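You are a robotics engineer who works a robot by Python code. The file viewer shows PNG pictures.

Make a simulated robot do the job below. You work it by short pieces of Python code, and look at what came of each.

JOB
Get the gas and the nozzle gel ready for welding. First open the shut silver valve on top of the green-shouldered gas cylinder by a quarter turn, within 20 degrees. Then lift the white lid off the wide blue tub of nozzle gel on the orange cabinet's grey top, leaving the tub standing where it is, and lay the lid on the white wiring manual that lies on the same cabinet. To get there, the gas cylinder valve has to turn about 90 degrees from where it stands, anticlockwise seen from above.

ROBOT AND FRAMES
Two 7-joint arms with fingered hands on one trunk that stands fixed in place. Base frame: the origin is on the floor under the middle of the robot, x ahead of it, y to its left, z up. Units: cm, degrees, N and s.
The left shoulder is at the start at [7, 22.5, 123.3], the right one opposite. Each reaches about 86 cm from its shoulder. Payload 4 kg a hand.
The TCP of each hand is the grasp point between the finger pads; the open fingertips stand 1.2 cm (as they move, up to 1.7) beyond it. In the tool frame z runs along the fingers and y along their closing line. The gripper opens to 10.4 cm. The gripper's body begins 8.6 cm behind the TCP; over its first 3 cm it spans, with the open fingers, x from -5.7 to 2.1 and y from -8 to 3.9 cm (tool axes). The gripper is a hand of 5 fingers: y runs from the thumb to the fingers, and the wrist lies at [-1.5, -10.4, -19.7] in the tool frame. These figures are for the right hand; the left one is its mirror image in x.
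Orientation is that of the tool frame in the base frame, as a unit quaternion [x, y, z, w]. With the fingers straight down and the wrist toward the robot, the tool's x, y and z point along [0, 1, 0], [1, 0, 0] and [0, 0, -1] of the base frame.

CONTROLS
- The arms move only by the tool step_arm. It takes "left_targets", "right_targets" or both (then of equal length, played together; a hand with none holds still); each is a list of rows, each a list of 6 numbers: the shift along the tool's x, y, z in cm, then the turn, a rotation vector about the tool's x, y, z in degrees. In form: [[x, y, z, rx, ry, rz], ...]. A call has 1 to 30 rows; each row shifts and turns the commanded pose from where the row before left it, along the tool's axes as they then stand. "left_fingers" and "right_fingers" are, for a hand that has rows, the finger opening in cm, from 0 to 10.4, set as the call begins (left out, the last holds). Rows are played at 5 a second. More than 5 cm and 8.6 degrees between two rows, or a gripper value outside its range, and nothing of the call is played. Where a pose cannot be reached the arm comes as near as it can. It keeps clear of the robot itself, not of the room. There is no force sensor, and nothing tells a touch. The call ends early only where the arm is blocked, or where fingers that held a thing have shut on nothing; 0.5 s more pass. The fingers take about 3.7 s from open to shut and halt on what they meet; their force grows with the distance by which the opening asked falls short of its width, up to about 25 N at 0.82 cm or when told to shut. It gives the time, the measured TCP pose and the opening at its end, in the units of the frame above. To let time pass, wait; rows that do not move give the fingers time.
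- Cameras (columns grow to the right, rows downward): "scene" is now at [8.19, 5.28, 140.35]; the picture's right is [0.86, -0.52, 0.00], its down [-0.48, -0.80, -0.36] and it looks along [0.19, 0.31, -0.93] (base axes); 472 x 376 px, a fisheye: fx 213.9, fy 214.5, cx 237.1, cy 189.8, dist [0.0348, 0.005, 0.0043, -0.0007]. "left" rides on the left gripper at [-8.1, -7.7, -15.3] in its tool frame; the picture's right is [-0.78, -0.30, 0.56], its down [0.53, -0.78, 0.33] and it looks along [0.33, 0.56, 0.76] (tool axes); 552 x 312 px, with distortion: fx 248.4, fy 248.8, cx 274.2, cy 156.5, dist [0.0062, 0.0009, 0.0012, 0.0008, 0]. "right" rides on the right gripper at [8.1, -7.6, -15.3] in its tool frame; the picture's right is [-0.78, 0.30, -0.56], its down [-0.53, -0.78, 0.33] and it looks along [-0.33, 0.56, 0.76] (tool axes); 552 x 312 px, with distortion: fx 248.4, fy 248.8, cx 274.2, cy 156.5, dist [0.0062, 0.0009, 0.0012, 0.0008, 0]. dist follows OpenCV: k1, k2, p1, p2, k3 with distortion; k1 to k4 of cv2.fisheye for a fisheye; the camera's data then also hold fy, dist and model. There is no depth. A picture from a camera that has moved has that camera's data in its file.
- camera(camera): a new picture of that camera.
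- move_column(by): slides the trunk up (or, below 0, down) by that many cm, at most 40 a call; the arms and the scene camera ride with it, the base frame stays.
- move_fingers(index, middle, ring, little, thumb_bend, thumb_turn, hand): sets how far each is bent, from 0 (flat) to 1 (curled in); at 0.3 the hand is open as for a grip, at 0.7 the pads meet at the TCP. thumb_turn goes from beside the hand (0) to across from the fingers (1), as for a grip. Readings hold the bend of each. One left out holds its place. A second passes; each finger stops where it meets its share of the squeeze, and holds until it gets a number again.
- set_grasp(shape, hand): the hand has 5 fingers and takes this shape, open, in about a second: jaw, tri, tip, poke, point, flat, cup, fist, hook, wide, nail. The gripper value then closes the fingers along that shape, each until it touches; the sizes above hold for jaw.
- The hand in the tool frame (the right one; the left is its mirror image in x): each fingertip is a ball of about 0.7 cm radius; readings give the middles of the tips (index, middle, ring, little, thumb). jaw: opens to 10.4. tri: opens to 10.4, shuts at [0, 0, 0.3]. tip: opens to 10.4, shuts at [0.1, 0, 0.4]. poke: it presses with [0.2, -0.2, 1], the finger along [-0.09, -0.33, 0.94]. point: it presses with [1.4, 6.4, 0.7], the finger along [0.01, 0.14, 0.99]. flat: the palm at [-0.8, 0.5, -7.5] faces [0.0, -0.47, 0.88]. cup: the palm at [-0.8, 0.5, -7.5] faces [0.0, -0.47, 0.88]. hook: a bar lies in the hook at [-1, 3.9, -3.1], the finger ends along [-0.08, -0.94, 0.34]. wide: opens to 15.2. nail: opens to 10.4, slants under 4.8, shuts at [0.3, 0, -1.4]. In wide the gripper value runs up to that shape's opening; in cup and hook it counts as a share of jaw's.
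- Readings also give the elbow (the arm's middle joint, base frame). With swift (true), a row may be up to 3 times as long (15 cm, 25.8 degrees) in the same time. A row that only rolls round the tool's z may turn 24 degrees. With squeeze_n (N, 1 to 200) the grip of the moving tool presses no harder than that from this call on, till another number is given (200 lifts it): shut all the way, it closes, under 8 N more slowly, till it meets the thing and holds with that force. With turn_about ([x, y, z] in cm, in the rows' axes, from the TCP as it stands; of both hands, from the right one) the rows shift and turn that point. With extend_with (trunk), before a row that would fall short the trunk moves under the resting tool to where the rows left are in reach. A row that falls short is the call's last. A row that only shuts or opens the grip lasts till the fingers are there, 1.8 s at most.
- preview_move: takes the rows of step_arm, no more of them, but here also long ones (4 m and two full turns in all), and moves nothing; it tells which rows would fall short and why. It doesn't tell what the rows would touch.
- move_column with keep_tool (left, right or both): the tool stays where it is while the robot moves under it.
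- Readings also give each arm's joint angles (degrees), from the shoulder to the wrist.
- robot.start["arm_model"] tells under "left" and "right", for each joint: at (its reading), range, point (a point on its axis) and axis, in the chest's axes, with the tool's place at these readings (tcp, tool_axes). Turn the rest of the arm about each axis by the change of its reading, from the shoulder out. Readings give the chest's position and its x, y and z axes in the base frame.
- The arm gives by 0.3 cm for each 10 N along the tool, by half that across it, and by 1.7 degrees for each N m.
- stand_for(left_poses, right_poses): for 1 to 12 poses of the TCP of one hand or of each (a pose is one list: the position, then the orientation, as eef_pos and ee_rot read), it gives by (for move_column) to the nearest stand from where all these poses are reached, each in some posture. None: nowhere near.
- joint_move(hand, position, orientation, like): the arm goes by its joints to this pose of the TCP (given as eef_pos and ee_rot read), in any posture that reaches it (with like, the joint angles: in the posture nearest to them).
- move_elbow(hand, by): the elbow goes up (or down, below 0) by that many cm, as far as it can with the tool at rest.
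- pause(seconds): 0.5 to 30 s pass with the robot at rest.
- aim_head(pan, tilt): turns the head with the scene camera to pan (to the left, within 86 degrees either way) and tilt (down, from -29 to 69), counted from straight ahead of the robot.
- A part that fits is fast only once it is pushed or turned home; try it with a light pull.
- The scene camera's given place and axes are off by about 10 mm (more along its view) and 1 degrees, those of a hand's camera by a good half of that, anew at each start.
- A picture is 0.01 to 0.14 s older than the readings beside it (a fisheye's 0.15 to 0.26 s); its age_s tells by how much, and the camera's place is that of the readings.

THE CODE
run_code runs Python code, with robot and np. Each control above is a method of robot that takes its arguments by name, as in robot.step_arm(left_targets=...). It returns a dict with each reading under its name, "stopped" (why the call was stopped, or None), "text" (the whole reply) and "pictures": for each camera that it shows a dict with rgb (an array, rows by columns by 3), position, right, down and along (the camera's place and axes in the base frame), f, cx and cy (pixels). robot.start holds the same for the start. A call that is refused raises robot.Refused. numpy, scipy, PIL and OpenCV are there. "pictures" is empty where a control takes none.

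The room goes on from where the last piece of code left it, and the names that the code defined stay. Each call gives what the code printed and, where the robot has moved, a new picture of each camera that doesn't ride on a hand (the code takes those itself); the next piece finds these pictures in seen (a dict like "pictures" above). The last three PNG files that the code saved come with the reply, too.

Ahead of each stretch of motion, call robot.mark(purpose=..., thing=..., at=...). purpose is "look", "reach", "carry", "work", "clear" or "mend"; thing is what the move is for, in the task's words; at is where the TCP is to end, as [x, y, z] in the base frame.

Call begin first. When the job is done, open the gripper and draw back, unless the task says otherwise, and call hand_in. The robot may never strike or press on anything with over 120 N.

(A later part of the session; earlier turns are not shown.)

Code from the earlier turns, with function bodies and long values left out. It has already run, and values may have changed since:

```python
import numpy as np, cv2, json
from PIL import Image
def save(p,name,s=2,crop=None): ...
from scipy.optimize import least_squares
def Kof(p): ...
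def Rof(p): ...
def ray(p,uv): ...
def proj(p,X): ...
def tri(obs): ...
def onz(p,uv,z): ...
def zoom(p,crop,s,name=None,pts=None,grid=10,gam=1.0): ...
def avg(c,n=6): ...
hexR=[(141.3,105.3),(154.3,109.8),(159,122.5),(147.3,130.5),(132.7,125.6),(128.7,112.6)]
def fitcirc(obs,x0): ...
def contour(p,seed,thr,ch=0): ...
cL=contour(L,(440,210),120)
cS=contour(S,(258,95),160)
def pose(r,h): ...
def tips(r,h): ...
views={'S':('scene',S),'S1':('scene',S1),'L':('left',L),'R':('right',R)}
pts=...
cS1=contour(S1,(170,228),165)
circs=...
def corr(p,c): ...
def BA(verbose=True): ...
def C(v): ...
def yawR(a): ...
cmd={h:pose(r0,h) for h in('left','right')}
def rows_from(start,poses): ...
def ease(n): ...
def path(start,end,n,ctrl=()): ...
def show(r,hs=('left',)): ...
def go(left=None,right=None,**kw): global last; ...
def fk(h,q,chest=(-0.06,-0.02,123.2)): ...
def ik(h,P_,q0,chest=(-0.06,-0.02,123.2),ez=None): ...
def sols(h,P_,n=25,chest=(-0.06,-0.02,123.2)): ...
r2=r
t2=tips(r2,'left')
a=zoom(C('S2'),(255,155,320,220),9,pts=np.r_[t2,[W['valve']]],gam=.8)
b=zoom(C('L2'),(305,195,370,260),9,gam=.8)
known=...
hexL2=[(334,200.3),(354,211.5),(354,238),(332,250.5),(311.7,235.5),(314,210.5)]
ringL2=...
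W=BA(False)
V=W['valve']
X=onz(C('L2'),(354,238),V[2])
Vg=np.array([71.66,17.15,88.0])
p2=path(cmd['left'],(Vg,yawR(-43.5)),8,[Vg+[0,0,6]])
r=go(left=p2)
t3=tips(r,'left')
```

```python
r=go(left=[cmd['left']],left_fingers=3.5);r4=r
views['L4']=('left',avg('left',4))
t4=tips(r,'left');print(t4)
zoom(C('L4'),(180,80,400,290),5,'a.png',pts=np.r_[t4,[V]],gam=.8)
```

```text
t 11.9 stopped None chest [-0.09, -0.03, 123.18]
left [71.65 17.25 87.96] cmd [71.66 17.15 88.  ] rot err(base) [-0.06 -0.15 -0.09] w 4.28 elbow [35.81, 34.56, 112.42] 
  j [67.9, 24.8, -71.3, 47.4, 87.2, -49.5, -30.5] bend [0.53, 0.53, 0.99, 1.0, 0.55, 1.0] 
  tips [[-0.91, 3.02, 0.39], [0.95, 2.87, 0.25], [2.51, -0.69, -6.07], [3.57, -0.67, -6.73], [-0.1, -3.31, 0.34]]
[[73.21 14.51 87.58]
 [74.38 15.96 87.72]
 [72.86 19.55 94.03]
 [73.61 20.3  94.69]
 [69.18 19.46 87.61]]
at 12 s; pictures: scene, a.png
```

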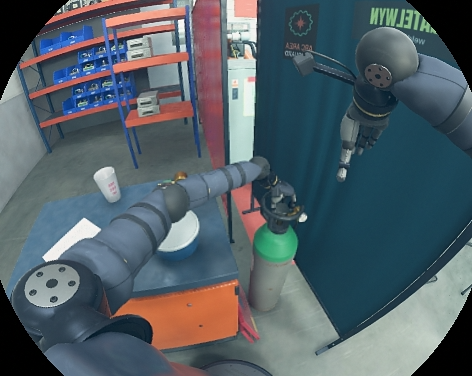

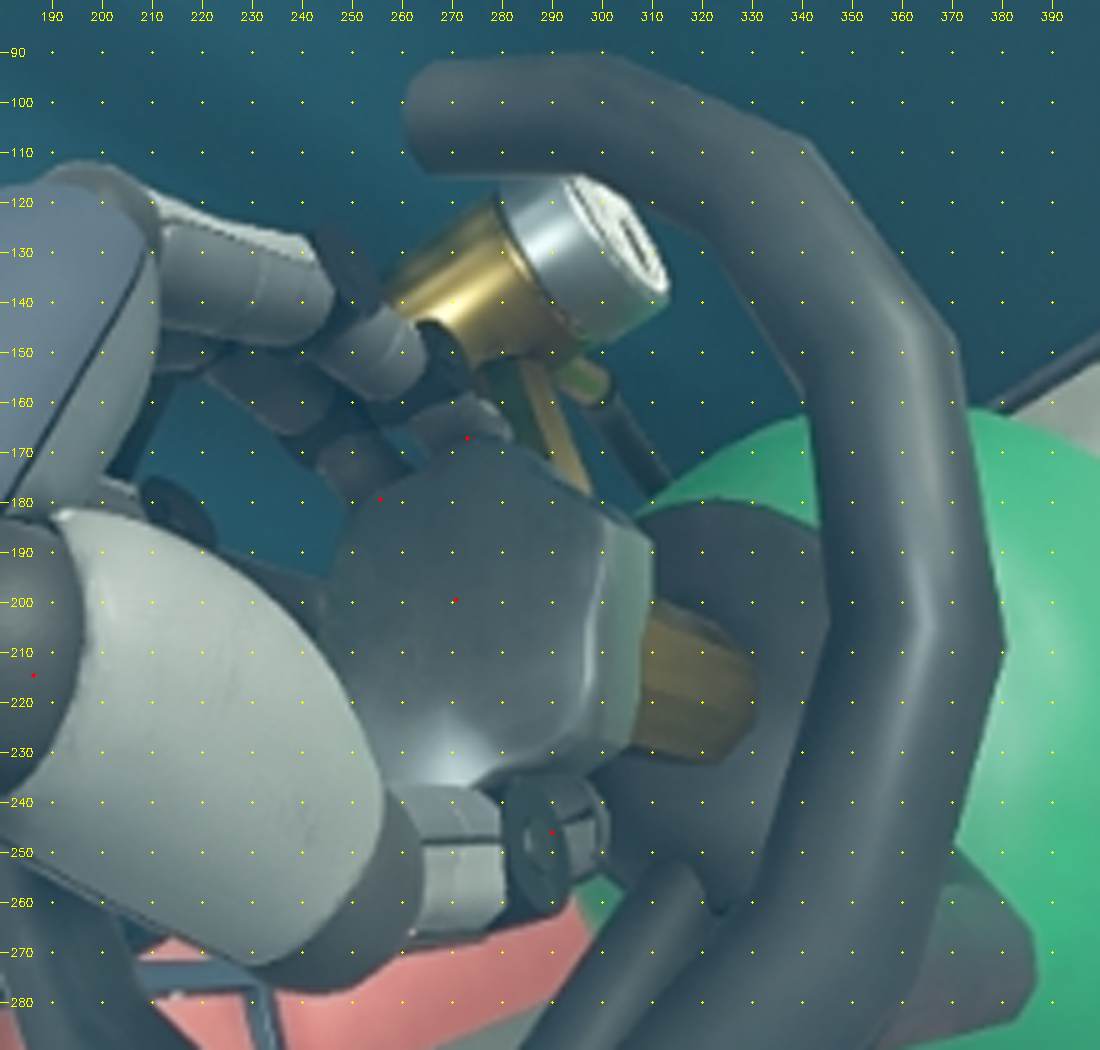

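```python
robot.mark(purpose="work",thing="gas cylinder valve",at=Vg.tolist())
Vc=np.array([71.62,17.15,88.0])
r=go(left=path(cmd['left'],(Vc,yawR(1.5)),9),left_fingers=3.1);r5=r
views['L5']=('left',avg('left',3))
zoom(C('L5'),(180,80,400,290),5,'a.png',pts=np.r_[tips(r,'left'),[V]],gam=.8)
```

```text
t 14.2 stopped None chest [-0.05, 0.0, 123.17]
left [71.61 17.25 87.97] cmd [71.62 17.15 88.  ] rot err(base) [-0.16 -0.   -0.2 ] w 4.13 elbow [35.29, 35.72, 112.51] 
  j [69.3, 26.6, -80.9, 64.1, 46.1, -54.1, 49.3] bend [0.53, 0.53, 1.0, 1.0, 0.58, 1.0] 
  tips [[-0.91, 2.94, 0.43], [1.03, 3.01, 0.33], [2.52, -0.56, -6.64], [3.72, -0.5, -7.1], [0.13, -3.31, 0.33]]
at 14 s; pictures: scene, a.png
```

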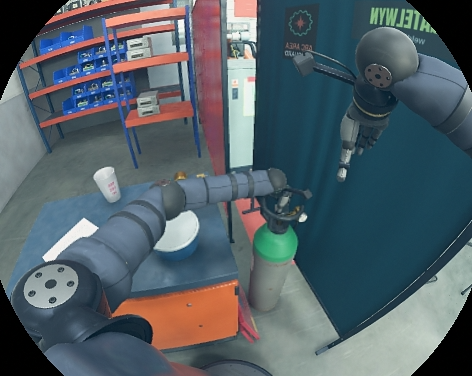

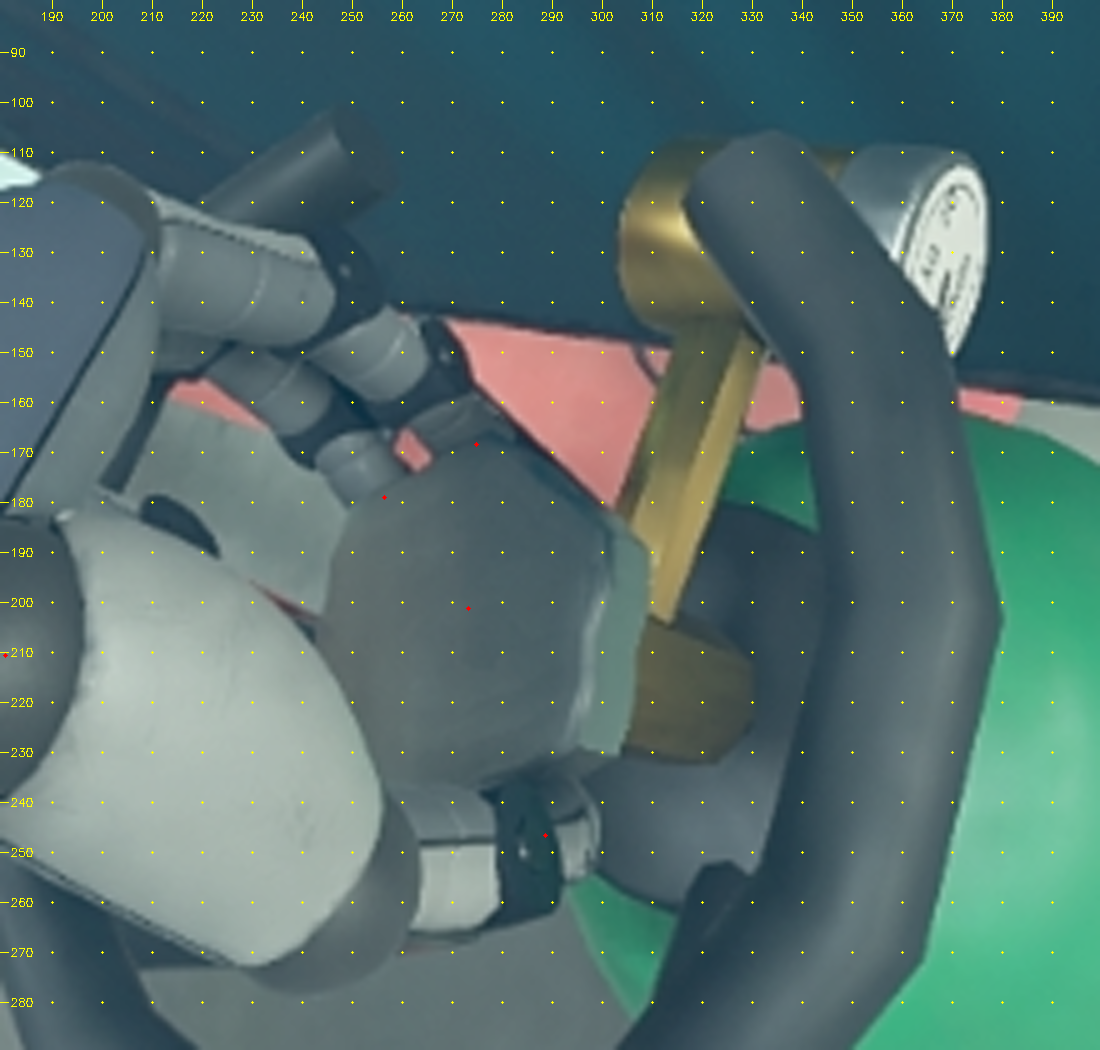

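```python
r=go(left=path(cmd['left'],(Vc,yawR(49)),9));r6=r
views['L6']=('left',avg('left',3))
zoom(C('L6'),(180,80,400,290),5,'a.png',pts=np.r_[tips(r,'left'),[V]],gam=.8)
save(views['L6'][1],'b.png')
```

```text
t 16.5 stopped None chest [-0.09, 0.02, 123.2]
left [71.54 17.38 88.03] cmd [71.62 17.15 88.  ] rot err(base) [-0.11  0.04 -0.58] w 4.14 elbow [38.0, 27.63, 112.55] 
  j [70.2, 11.9, -79.2, 49.4, 33.7, -81.1, 91.0] bend [0.52, 0.52, 1.0, 1.0, 0.55, 1.0] 
  tips [[-0.87, 3.06, 0.45], [0.9, 3.01, 0.36], [2.52, -0.56, -6.64], [3.72, -0.5, -7.1], [0.01, -3.24, 0.29]]
at 16 s; pictures: scene, a.png, b.png
```

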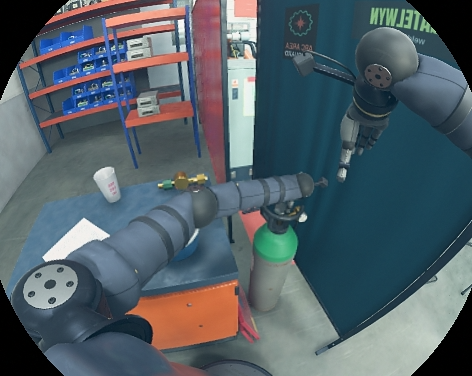

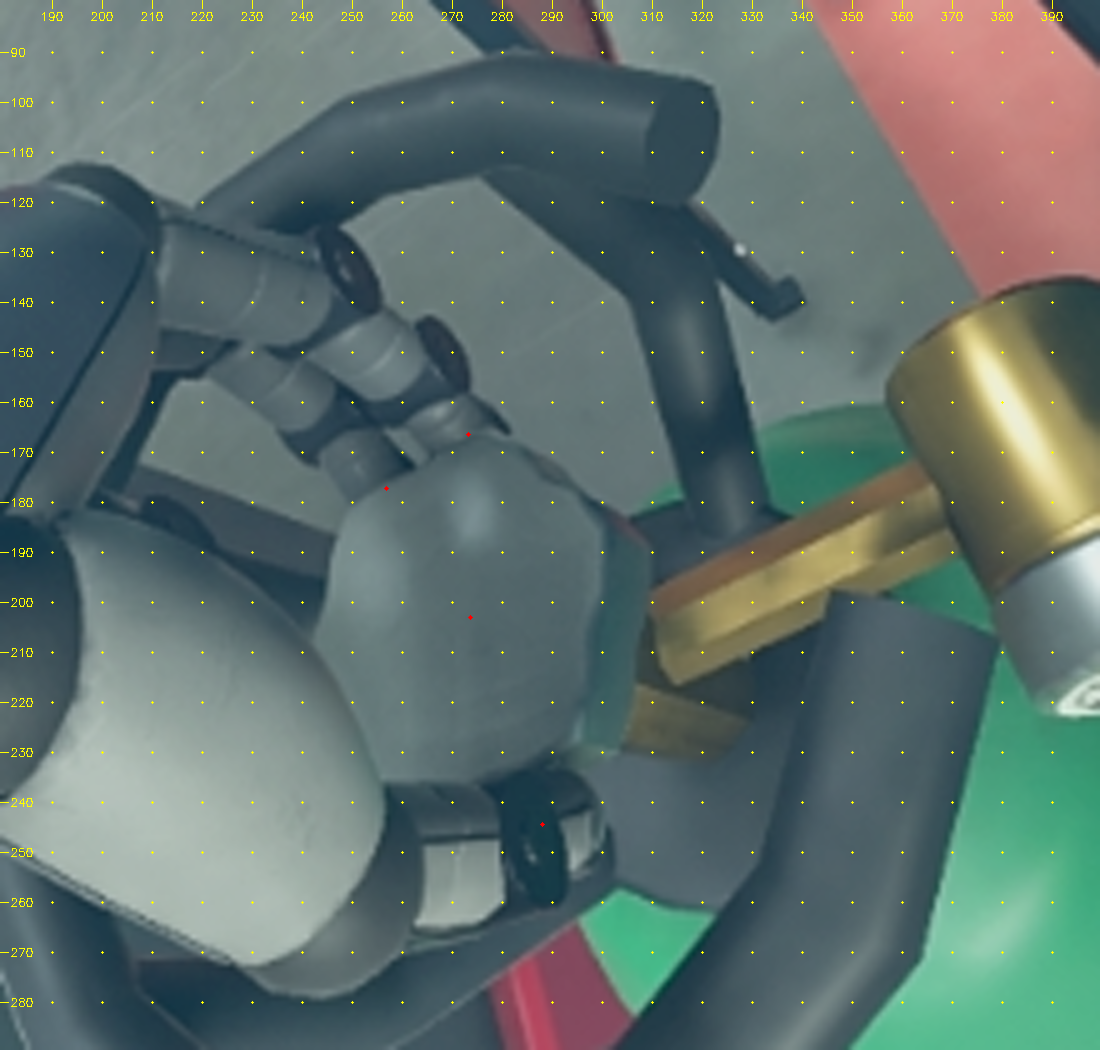

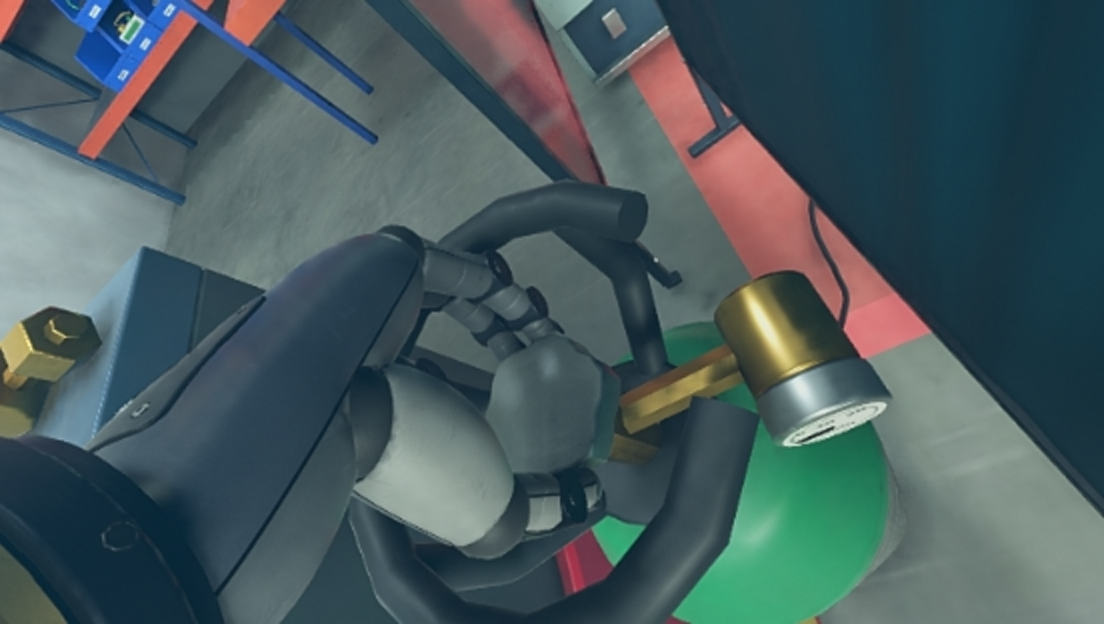

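```python
up=Vc+[-1.5,0,14]
robot.mark(purpose="clear",thing="gas cylinder valve",at=up.tolist())
r=go(left=[cmd['left']]+path(cmd['left'],(up,yawR(49)),7,[Vc+[0,0,6],Vc+[0,0,11]]),left_fingers=6.8);r7=r
views['L7']=('left',avg('left',3));views['R7']=('right',avg('right',3))
zoom(C('L7'),(235,135,425,312),6,'a.png',pts=[V],gam=.8)
save(views['L7'][1],'b.png')
a=zoom(C('S1'),(138,200,205,266),10,gam=2.2,grid=10);b=zoom(C('S'),(225,68,292,134),10,gam=2.2)
a2=zoom(C('S1'),(138,200,205,266),10,gam=.7,grid=10);b2=zoom(C('S'),(225,68,292,134),10,gam=.7)
Image.fromarray(np.vstack([np.hstack([a,b]),np.hstack([a2,b2])])).save('c.png')
```

```text
t 19.7 stopped None chest [-0.06, -0.04, 123.15]
left [ 70.12  17.25 101.98] cmd [ 70.12  17.15 102.  ] rot err(base) [0.   0.   0.14] w 7.03 elbow [38.81, 30.78, 118.71] 
  j [81.2, 17.5, -76.0, 63.7, 40.1, -97.1, 89.1] bend [0.43, 0.44, 0.95, 0.96, 0.43, 0.99] 
  tips [[-0.96, 4.14, 0.44], [0.96, 4.07, 0.4], [2.39, -0.76, -5.48], [3.63, -0.94, -6.2], [-0.01, -4.3, 0.36]]
at 20 s; pictures: scene, a.png, b.png, c.png
```

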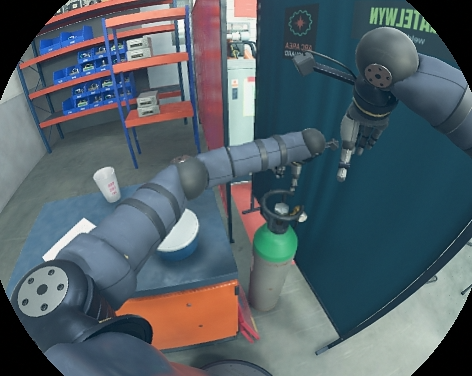

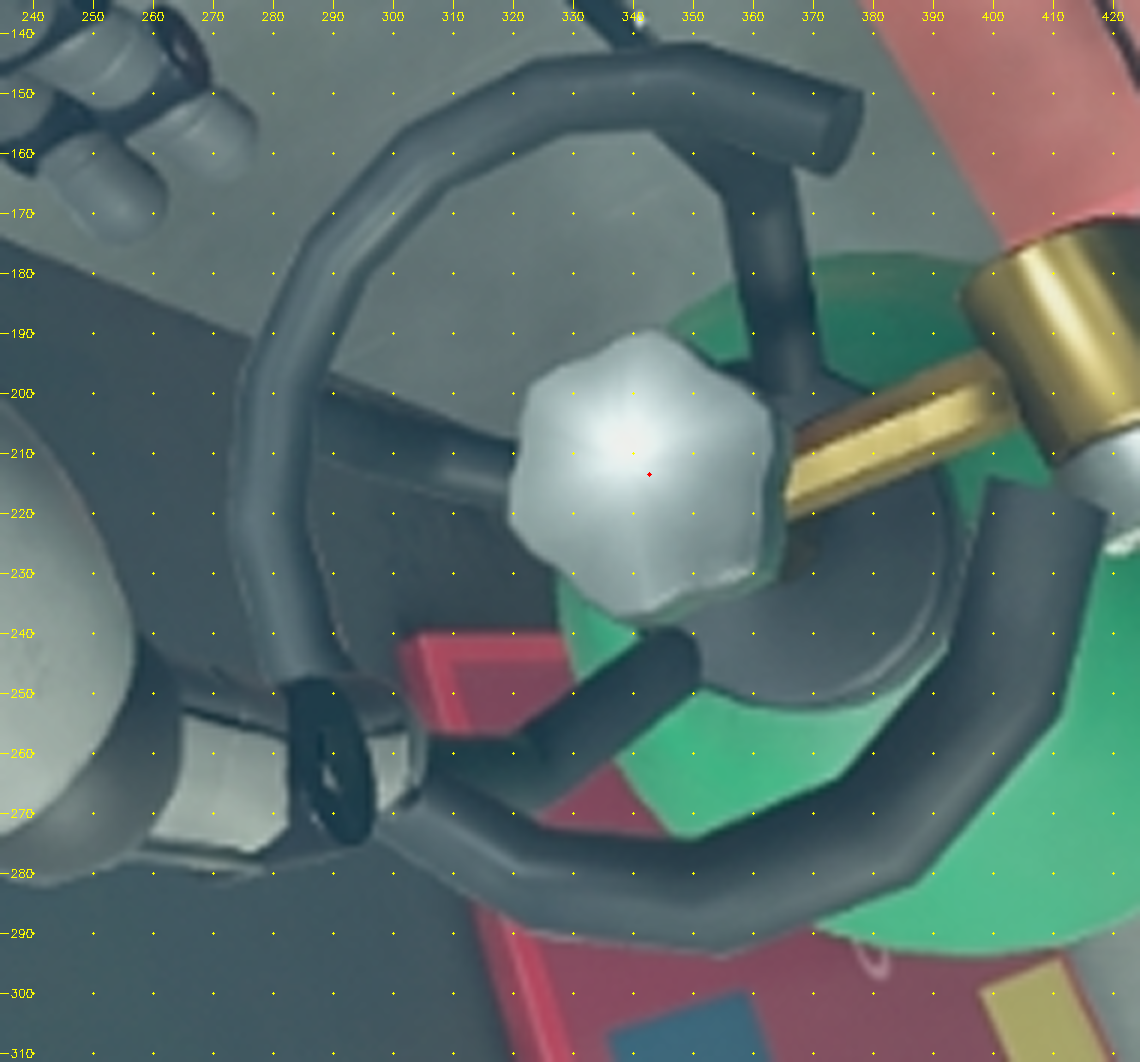

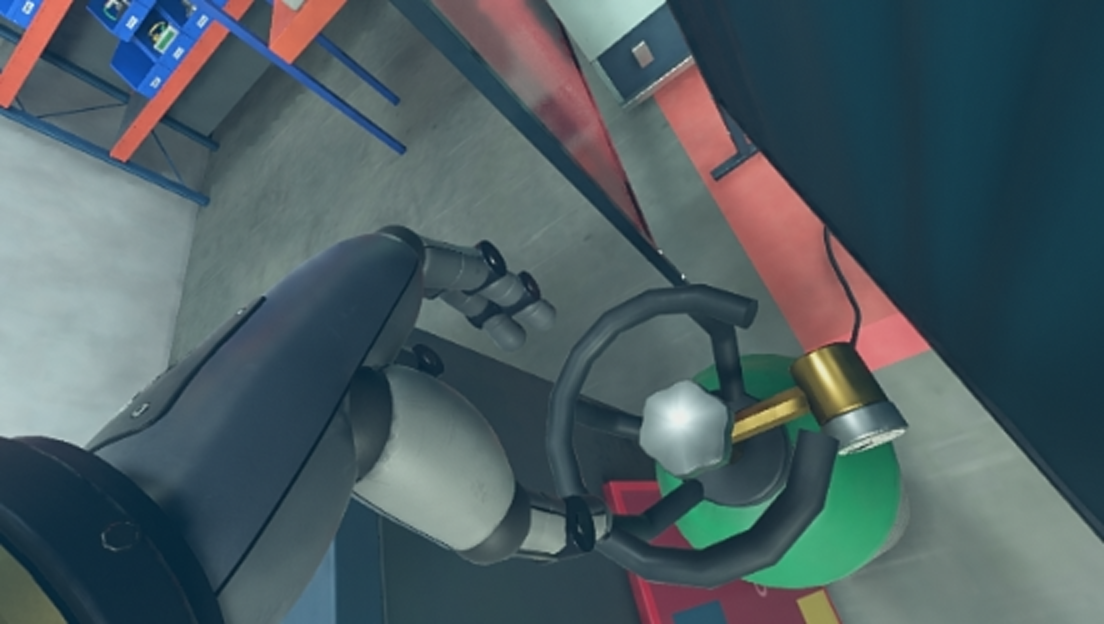

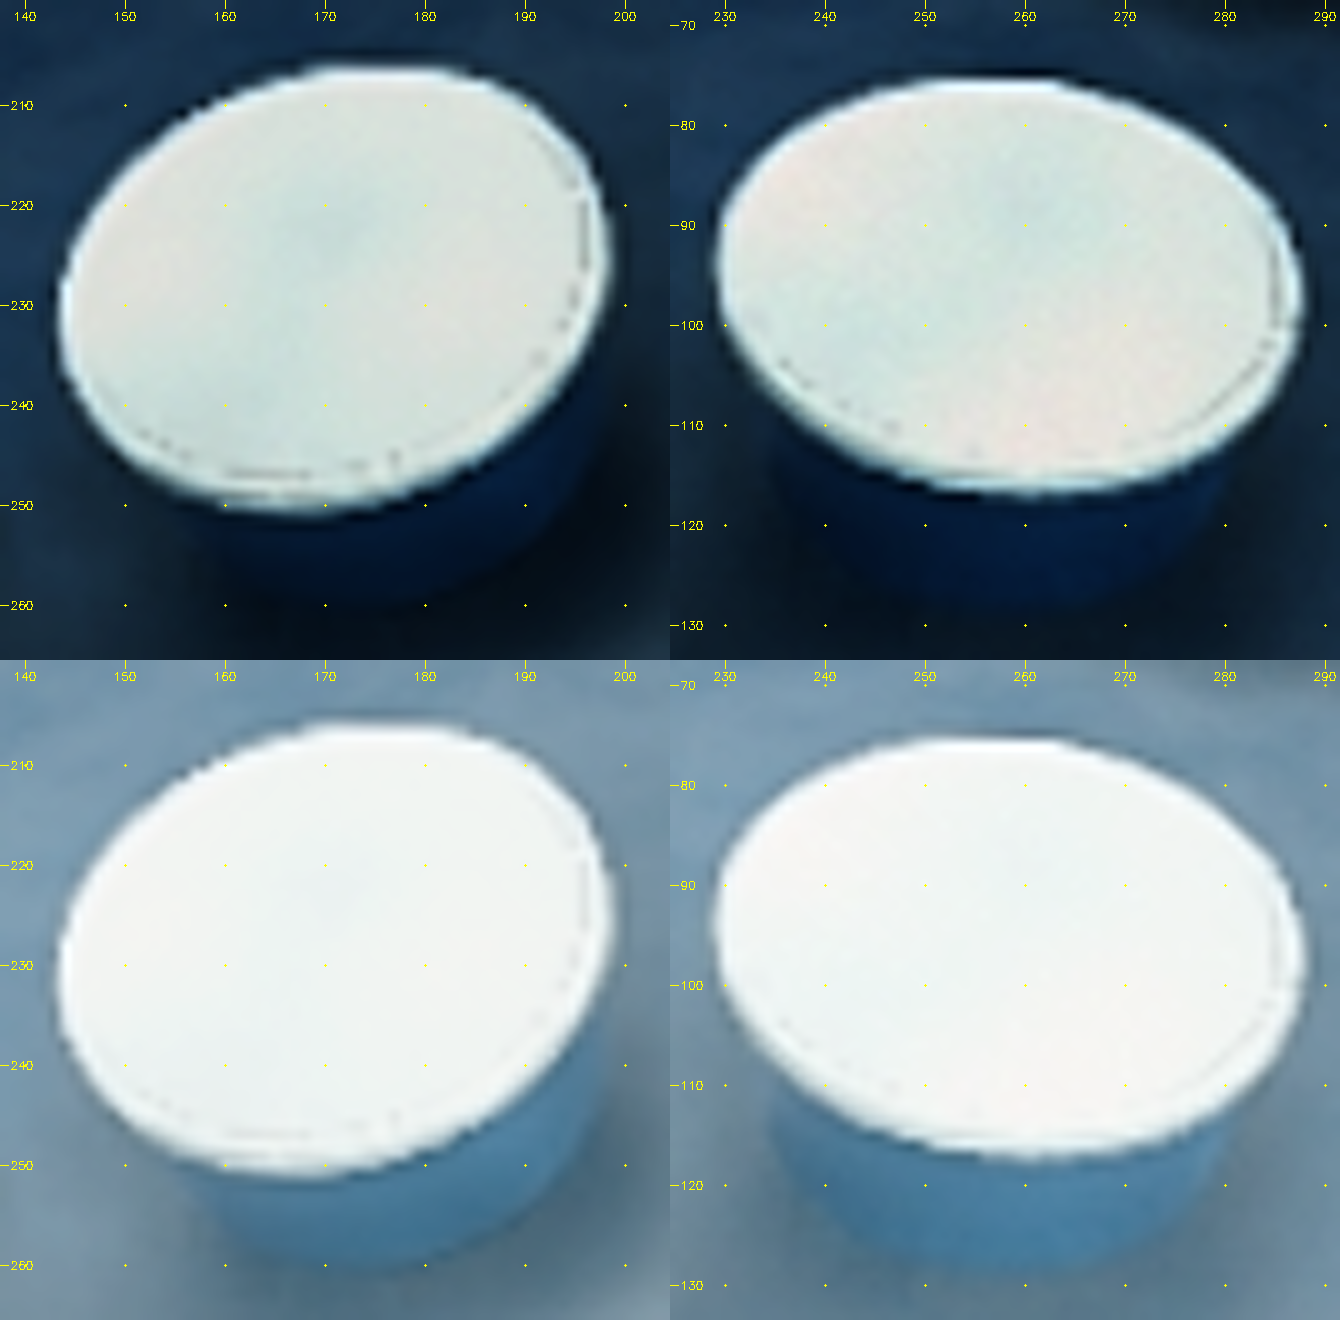

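```python
hex7=[(343,189.5),(362.5,202.5),(360,229),(339,237),(319,221.5),(323,198.3)]
X=onz(C('L7'),hex7,V[2]);c=X.mean(0);an=np.degrees(np.arctan2(*(X-c)[:,1::-1].T));print(c,an,'turn',60+((an%60).mean()-46.5)%60)
pts['valve']['L7']=(341.3,212.8);pts['end1']['L7']=(375,156.5);pts['foot2']['L7']=(342.8,141);pts['foot2']['L6']=(339,138.5)
pts['foot']['L7']=(357,87.3);pts['foot']['L6']=(346,76)
zoom(C('L6'),(0,100,150,230),8,'a.png',pts=[W['nut'],W['body']],gam=.8)
W=BA(False)
# silhouettes of a stack of circles
def sil(p,c,cs):
    a=np.linspace(0,2*np.pi,180,endpoint=False)
    U=np.vstack([proj(p,np.c_[c[0]+r*np.cos(a),c[1]+r*np.sin(a),0*a+z]) for z,r in cs])
    return U
from scipy.spatial import ConvexHull
def sdist(U,u):
    E=ConvexHull(U).equations;return (np.array(u)@E[:,:2].T+E[:,2]).max(1)
def rs(x): return np.concatenate([sdist(sil(C(v),x[:2]+(x[5:7] if v!='L' else 0),[(x[2],x[3]),(x[2]-x[4],x[3])]),u) for v,u in(('L',cL),('S',cS),('S1',cS1))]+[x[5:7]*10])
s=least_squares(rs,[36.3,37.4,101.3,7.8,.5,0,0],diff_step=None);print(s.x,s.fun.std());lid=s.x
tS1=[(156.5,251),(159.5,255.5),(164,258.5),(172,260.2),(180,259),(187,255.5),(193,249.5),(196.5,243),(198,236)]
tS=[(234,109),(235.5,115),(239,121),(246,126),(257,128.5),(267,127.5),(274,124),(279,117.5),(280.5,113)]
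def rs2(x): return np.concatenate([sdist(sil(C(v),lid[:2]+lid[5:7],[(x[0],x[1]),(lid[2]-lid[4],x[2])]),u) for v,u in(('S',tS),('S1',tS1))])
s=least_squares(rs2,[94.8,6.7,7]);print(s.x,s.fun)
```

```text
[71.58 17.28 88.45] [  15.58  -43.9  -106.57 -161.38  134.35   74.31] turn 88.89693513645473
scene [ 1.22 -0.02 -1.03 -0.05  0.34  0.45]
left [-0.15 -0.25 -0.44 -0.56  0.25 -0.45]
right [ 0.56 -0.14  0.78 -0.19  0.02 -0.21]
valve [71.53 17.07 88.43] sd [0.08 0.08 0.19] res 0.64
man1 [26.37 44.36 95.53] sd [0.12 0.15 0.36] res 0.69
man2 [24.34 76.68 93.41] sd [1.01 5.32 3.67] res 0.05
green [53.39 56.43 97.04] sd [0.35 0.33 0.5 ] res 0.24
body [57.54 53.17 97.14] sd [0.4  0.29 0.5 ] res 0.45
nut [62.84 47.61 96.66] sd [0.42 0.23 0.47] res 0.46
hole [24.9  26.17 84.43] sd [0.86 1.37 3.57] res 0.08
corner [37.11 16.87 94.88] sd [1.25 0.64 2.3 ] res 0.04
foot [139.37  69.68  -1.53] sd [1.61 1.2  2.42] res 0.44
foot2 [105.52  59.48   0.46] sd [1.05 1.11 2.57] res 7.32
end1 [78.69 15.11 90.54] sd [0.12 0.07 0.24] res 0.37
end2 [73.9  10.06 90.91] sd [0.26 0.11 0.43] res 0.46
lid [ 36.15  37.33 101.47   7.8 ] sd [0.1  0.09 0.18 0.04] res 0.31
ring [71.56 17.1  90.53  7.39] sd [0.13 0.07 0.2  0.04] res 0.32
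[ 36.13  37.32 101.59   7.75   0.32   0.02   0.02] 0.17811869385699766
[94.63  6.44  7.43] [-0.49 -0.47 -0.16  0.02 -0.09  0.17  0.37  0.56 -0.15 -0.55  0.2   0.37  0.32  0.1  -0.25 -0.62 -0.2   0.87]
at 20 s; pictures: a.png
```

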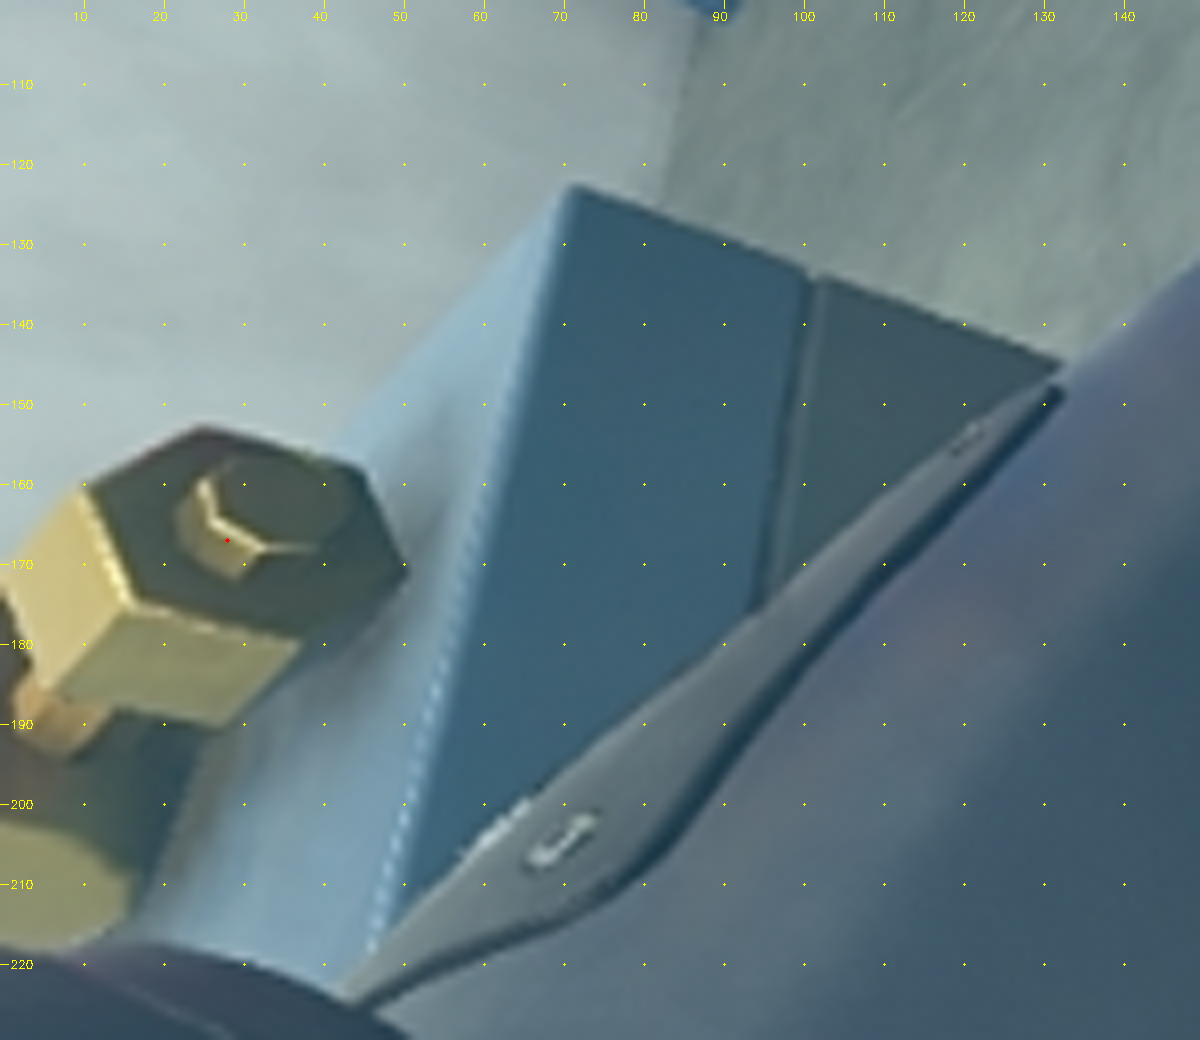

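```python
del pts['foot2']
pts['bcorner']={'L6':(70.5,122.3),'L':(290,107)}
W=BA(False)
robot.mark(purpose="reach",thing="white lid of the nozzle gel tub",at=[36.1,37.3,100])
r=robot.set_grasp(shape='wide',hand='left');show(r);r8=r
views['L8']=('left',avg('left',2));views['R8']=('right',avg('right',3))
zoom(C('L8'),(0,0,552,312),2,'a.png',pts=tips(r,'left'),grid=0)
zoom(C('R8'),(40,0,290,200),5,'b.png',pts=tips(r,'left'),grid=0,gam=.8)
```

```text
scene [ 1.15 -0.04 -1.04 -0.07  0.41  0.47]
left [-0.06 -0.24 -0.52 -0.48  0.07 -0.32]
right [ 0.5  -0.12  0.7  -0.14  0.15 -0.27]
valve [71.53 17.07 88.45] sd [0.08 0.07 0.19] res 0.58
man1 [26.38 44.43 95.47] sd [0.12 0.15 0.36] res 0.71
man2 [24.42 77.   93.17] sd [1.02 5.34 3.69] res 0.05
green [53.52 56.53 96.94] sd [0.36 0.33 0.51] res 0.31
body [57.68 53.25 97.06] sd [0.4  0.29 0.5 ] res 0.56
nut [62.94 47.64 96.62] sd [0.42 0.23 0.46] res 0.56
hole [24.88 26.15 84.5 ] sd [0.86 1.35 3.53] res 0.06
corner [37.05 16.85 94.97] sd [1.24 0.63 2.29] res 0.03
foot [138.63  69.09  -0.26] sd [1.63 1.22 2.46] res 0.61
end1 [78.69 15.09 90.57] sd [0.12 0.07 0.24] res 0.37
end2 [73.89 10.05 90.94] sd [0.26 0.11 0.42] res 0.37
bcorner [69.82 49.98 94.54] sd [0.14 0.24 0.21] res 0.51
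lid [ 36.16  37.36 101.45   7.81] sd [0.1  0.09 0.18 0.04] res 0.32
ring [71.57 17.09 90.55  7.4 ] sd [0.13 0.07 0.2  0.04] res 0.34
t 20.6 stopped None chest [-0.05, -0.04, 123.15]
left [ 70.19  17.23 101.95] cmd [ 70.12  17.15 102.  ] rot err(base) [-0.15 -0.07  0.04] w 15.07 elbow [38.99, 30.53, 118.84] 
  j [81.1, 17.5, -76.0, 63.7, 40.1, -97.1, 89.1] bend [0.15, 0.17, 0.19, 0.13, 0.0, 1.0] 
  tips [[-0.58, 8.19, -1.33], [1.12, 8.16, -1.35], [2.82, 7.68, -1.13], [4.58, 6.99, -2.87], [0.0, -8.28, -1.42]]
at 21 s; pictures: scene, a.png, b.png
```

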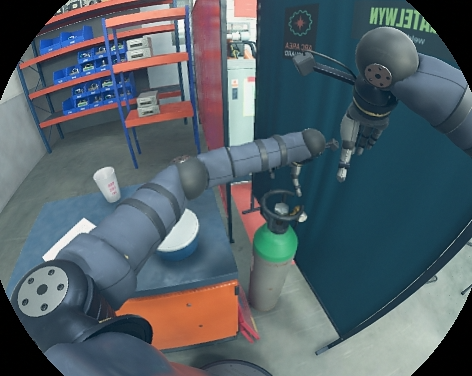

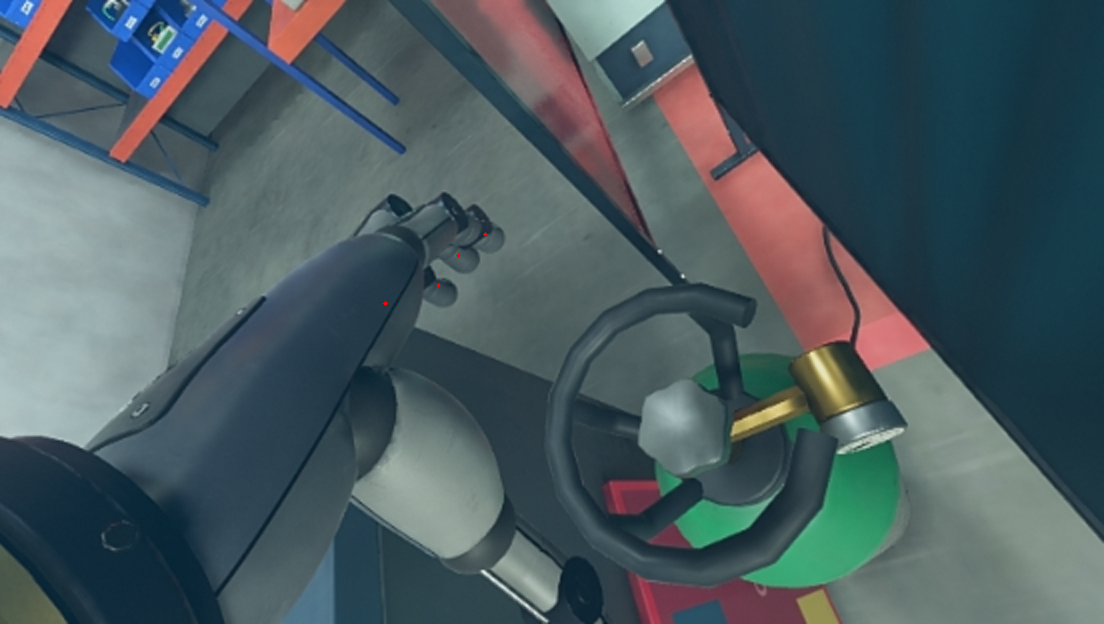

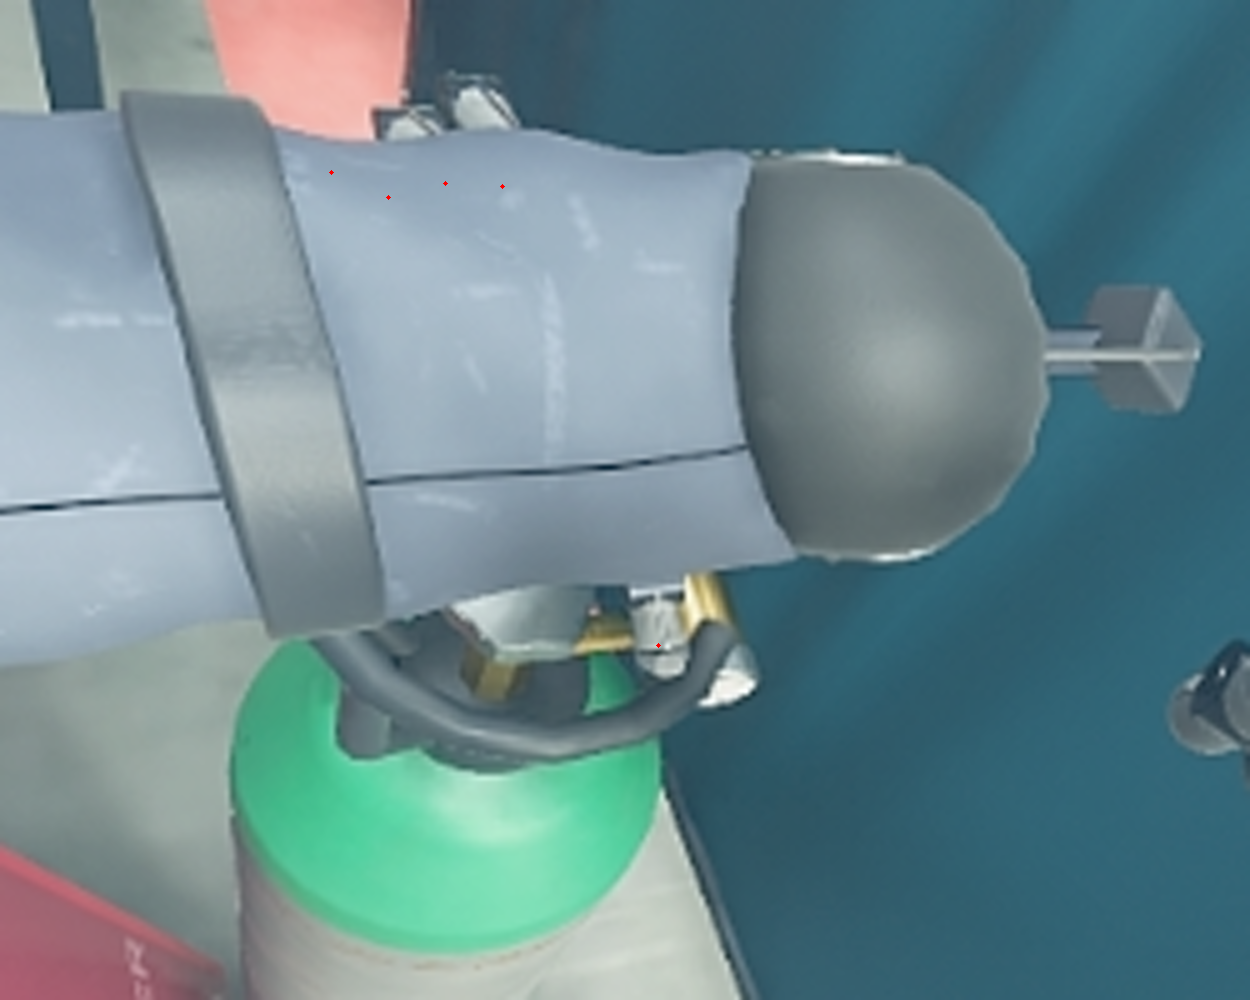

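```python
zoom(C('S2'),(20,195,130,280),9,'a.png')
M=np.array([onz(C('S1'),(137,251.7),95.3),onz(C('S1'),(84,217),95.3),onz(C('S2'),(42,257.3),95.3)]);print(M);Mc=(M[0]+M[2])/2;print(Mc)
Lc=np.array([36.15,37.35,101.5])
for yw in(-36,-15):
    G=(Lc+yawR(yw).apply([2.7,0,1.6]),yawR(yw));print('pick',yw,G[0])
    for q,J in sols('left',G,14):
        if q[5]<0:print(q.round(0),J[3])
for yw in(-15,20,50):
    G=(Mc+[0,0,1]+yawR(yw).apply([2.7,0,1.6]),yawR(yw));print('place',yw,G[0])
    for q,J in sols('left',G,14):
        if q[5]<0:print(q.round(0),J[3])
```

```text
[[26.5  44.32 95.3 ]
 [23.97 73.96 95.3 ]
 [ 2.85 72.15 95.3 ]]
[14.67 58.24 95.3 ]
pick -36 [37.74 39.53 99.9 ]
[   6.   31.   38.  123.   65. -115.  -31.] [11.37 40.35 95.78]
[-14.  51.  36. 123.  80. -90. -23.] [  3.75  48.73 103.4 ]
[-17.  53.  37. 123.  81. -86. -23.] [  3.01  49.63 104.8 ]
[-46.  69.  50. 123.  92. -64. -21.] [  0.22  53.79 115.08]
[ 81. 105. -90. 123. 101. -47. -24.] [  0.51  54.87 124.25]
[ 36. 109. -55. 123. 113. -33. -30.] [  2.36  54.16 131.4 ]
[ -16.  141.  -36.  123. -130.  -23. -132.] [ 15.21  44.16 146.72]
pick -15 [36.85 39.96 99.9 ]
[   5.   25.   41.  132.   52. -115.  -19.] [10.83 37.5  94.04]
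[   1.   29.   40.  132.   55. -111.  -15.] [ 8.97 39.38 94.89]
[-20.  49.  40. 132.  68. -87.  -2.] [  1.14  48.05 103.11]
[-25.  52.  41. 132.  69. -83.  -0.] [  0.23  49.21 104.98]
[-36.  59.  46. 132.  72. -73.   3.] [ -1.32  51.43 109.6 ]
[ 108.  111. -111.  132.   77.  -54.    9.] [ -2.3   53.99 119.54]
[  1. 131. -40. 132.  36.  -2.  73.] [  8.12  48.26 143.84]
[  0. 131. -40. 132.  16.  -2.  93.] [  8.36  48.07 144.05]
place -15 [15.37 60.85 94.7 ]
[ -27.   30.   85.  102.   75. -110.  -60.] [-5.38 40.7  98.54]
[ -32.   30.   84.  102.   79. -105.  -59.] [-7.45 40.91 99.85]
[  91.  140. -106.  102.  121.  -56.  -67.] [-16.99  45.26 122.31]
[  33.  129. -100.  102. -164.  -39. -123.] [ -3.95  49.17 139.37]
[ -26.  128.  -85.  102. -111.  -65. -159.] [ 15.3   49.82 139.76]
place 20 [13.75 60.78 94.7 ]
[  -8.   20.   94.  116.   47. -115.  -45.] [ 2.81 35.86 93.28]
[ -11.   20.   93.  116.   50. -112.  -42.] [ 0.91 35.75 93.55]
[-36.  20.  86. 116.  67. -91. -29.] [-10.76  35.87  98.71]
[  80.  147. -108.  116.  102.  -30.  -22.] [-19.37  42.03 127.46]
[  79.  147. -108.  116.  103.  -30.  -22.] [-19.37  42.03 127.5 ]
[ 109.   45.  103.  116.  -68.  -89. -146.] [ 27.73  47.22 130.05]
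[ 133.   48.   97.  116.  -77.  -73. -151.] [ 22.03  48.37 137.09]
[  53.  140. -107.  116.  162.  -10.  -70.] [-12.65  45.06 137.3 ]
[  40.  137. -106.  116. -141.  -12. -122.] [ -8.42  46.21 140.33]
place 50 [12.61 59.97 94.7 ]
[  11.   14.   98.  128.   17. -115.  -40.] [12.59 32.62 92.27]
[-38.  14.  82. 128.  48. -87.   2.] [-12.04  32.54  98.08]
[-53.  17.  78. 128.  53. -75.  12.] [-17.47  33.87 104.04]
[-56.  18.  77. 128.  54. -72.  15.] [-18.55  34.29 105.78]
[-66.  20.  75. 128.  56. -64.  21.] [-20.62  35.47 110.38]
[-66.  20.  75. 128.  56. -64.  21.] [-20.62  35.47 110.38]
[  65.  146. -109.  128.   43.  -25.   65.] [-17.32  42.39 133.58]
[  62.  145. -108.  128.   39.  -23.   71.] [-16.27  42.87 134.98]
at 21 s; pictures: a.png
```

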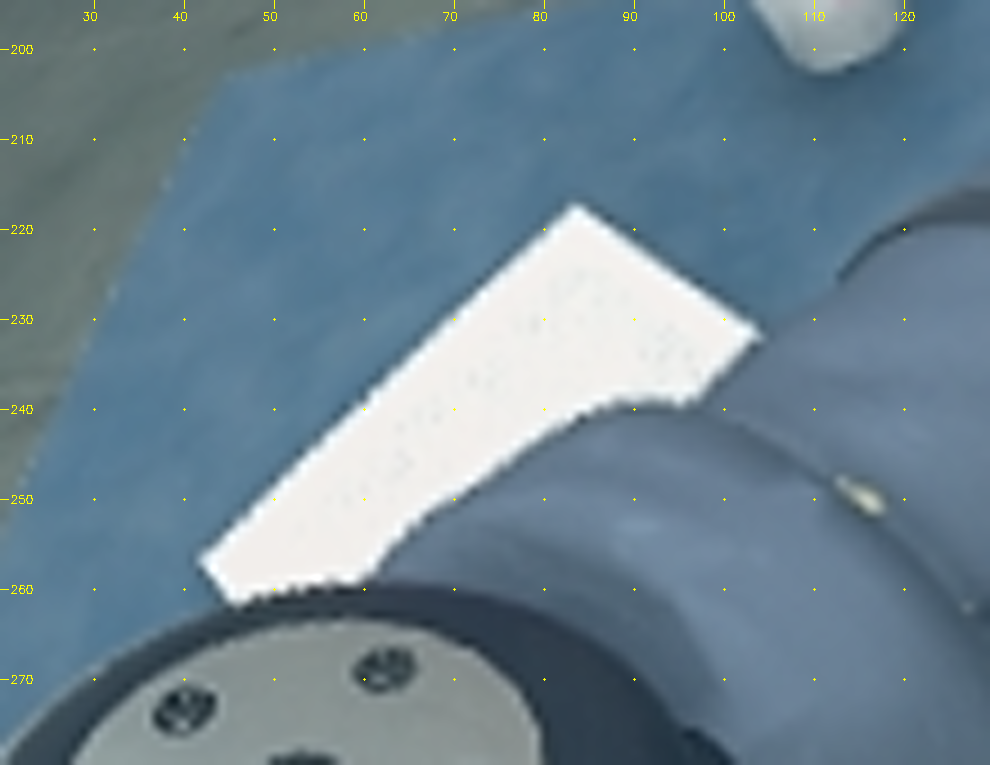

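```python
YW=-30
G=Lc+yawR(YW).apply([2.9,0,1.6])
robot.mark(purpose="reach",thing="white lid of the nozzle gel tub",at=G.round(1).tolist())
r=robot.move_column(by=13);cmd={h:(cmd[h][0]+[0,0,13],cmd[h][1]) for h in cmd};show(r,('left','right'))
p=path(cmd['left'],(G+[0,0,8],yawR(YW)),18,[(50,34,116)])
pv=robot.preview_move(left_targets=rows_from(cmd['left'],p+[(G,yawR(YW))]));print(pv['text'])
if 'every row is in reach' in pv['text']:
    r=go(left=p);r9=r
    views['L9']=('left',avg('left',3));views['S9']=('scene',avg('scene',4))
    zoom(C('L9'),(0,0,552,312),2,'a.png',pts=tips(r,'left'),grid=0)
    save(views['S9'][1],'b.png',3)
```

```text
t 22.8 stopped None chest [-0.02, -0.11, 136.29]
left [ 70.2   17.31 114.86] cmd [ 70.12  17.15 115.  ] rot err(base) [-0.11  0.04  0.04] w 15.13 elbow [38.79, 30.65, 131.91] 
  j [81.1, 17.6, -76.4, 63.8, 40.3, -96.8, 89.4] bend [0.14, 0.16, 0.13, 0.0, 0.0, 1.0] 
  tips [[-0.53, 8.33, -1.41], [1.14, 8.24, -1.26], [2.8, 8.37, -1.68], [4.62, 7.87, -3.84], [-0.09, -8.43, -1.5]]
right [ 51.92   1.68 138.08] cmd [ 51.87   1.81 137.97] rot err(base) [0. 0. 0.] w 10.36 elbow [36.78, -29.24, 149.12] 
  j [111.9, 15.2, -77.8, 94.4, -104.0, 99.0, -103.4] bend [0.3, 0.3, 0.3, 0.3, 0.3, 0.97] 
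  tips [[0.56, 5.83, 0.34], [-1.14, 5.95, 0.42], [-2.78, 5.88, -0.06], [-4.3, 5.73, -1.91], [-0.04, -5.83, 0.26]]
every row is in reach
left fingertips at the last pose, as now bent (base frame): [[44.5, 35.3, 101.3], [45.3, 36.8, 101.2], [46.3, 38.2, 101.6], [46.7, 40.1, 103.7], [30.3, 44.1, 101.4]]
t 26.7 stopped None chest [-0.01, 0.03, 136.31]
left [ 37.7   40.15 107.89] cmd [ 37.6   39.86 107.9 ] rot err(base) [ 0.21 -0.14 -0.1 ] w 15.13 elbow [2.13, 54.84, 139.85] 
  j [57.3, 104.2, -80.4, 123.4, 94.1, -30.8, -16.1] bend [0.14, 0.16, 0.13, 0.0, 0.0, 1.0] 
  tips [[-0.53, 8.33, -1.41], [1.14, 8.24, -1.26], [2.8, 8.37, -1.68], [4.62, 7.87, -3.84], [-0.09, -8.43, -1.5]]
at 27 s; pictures: scene, a.png, b.png
```

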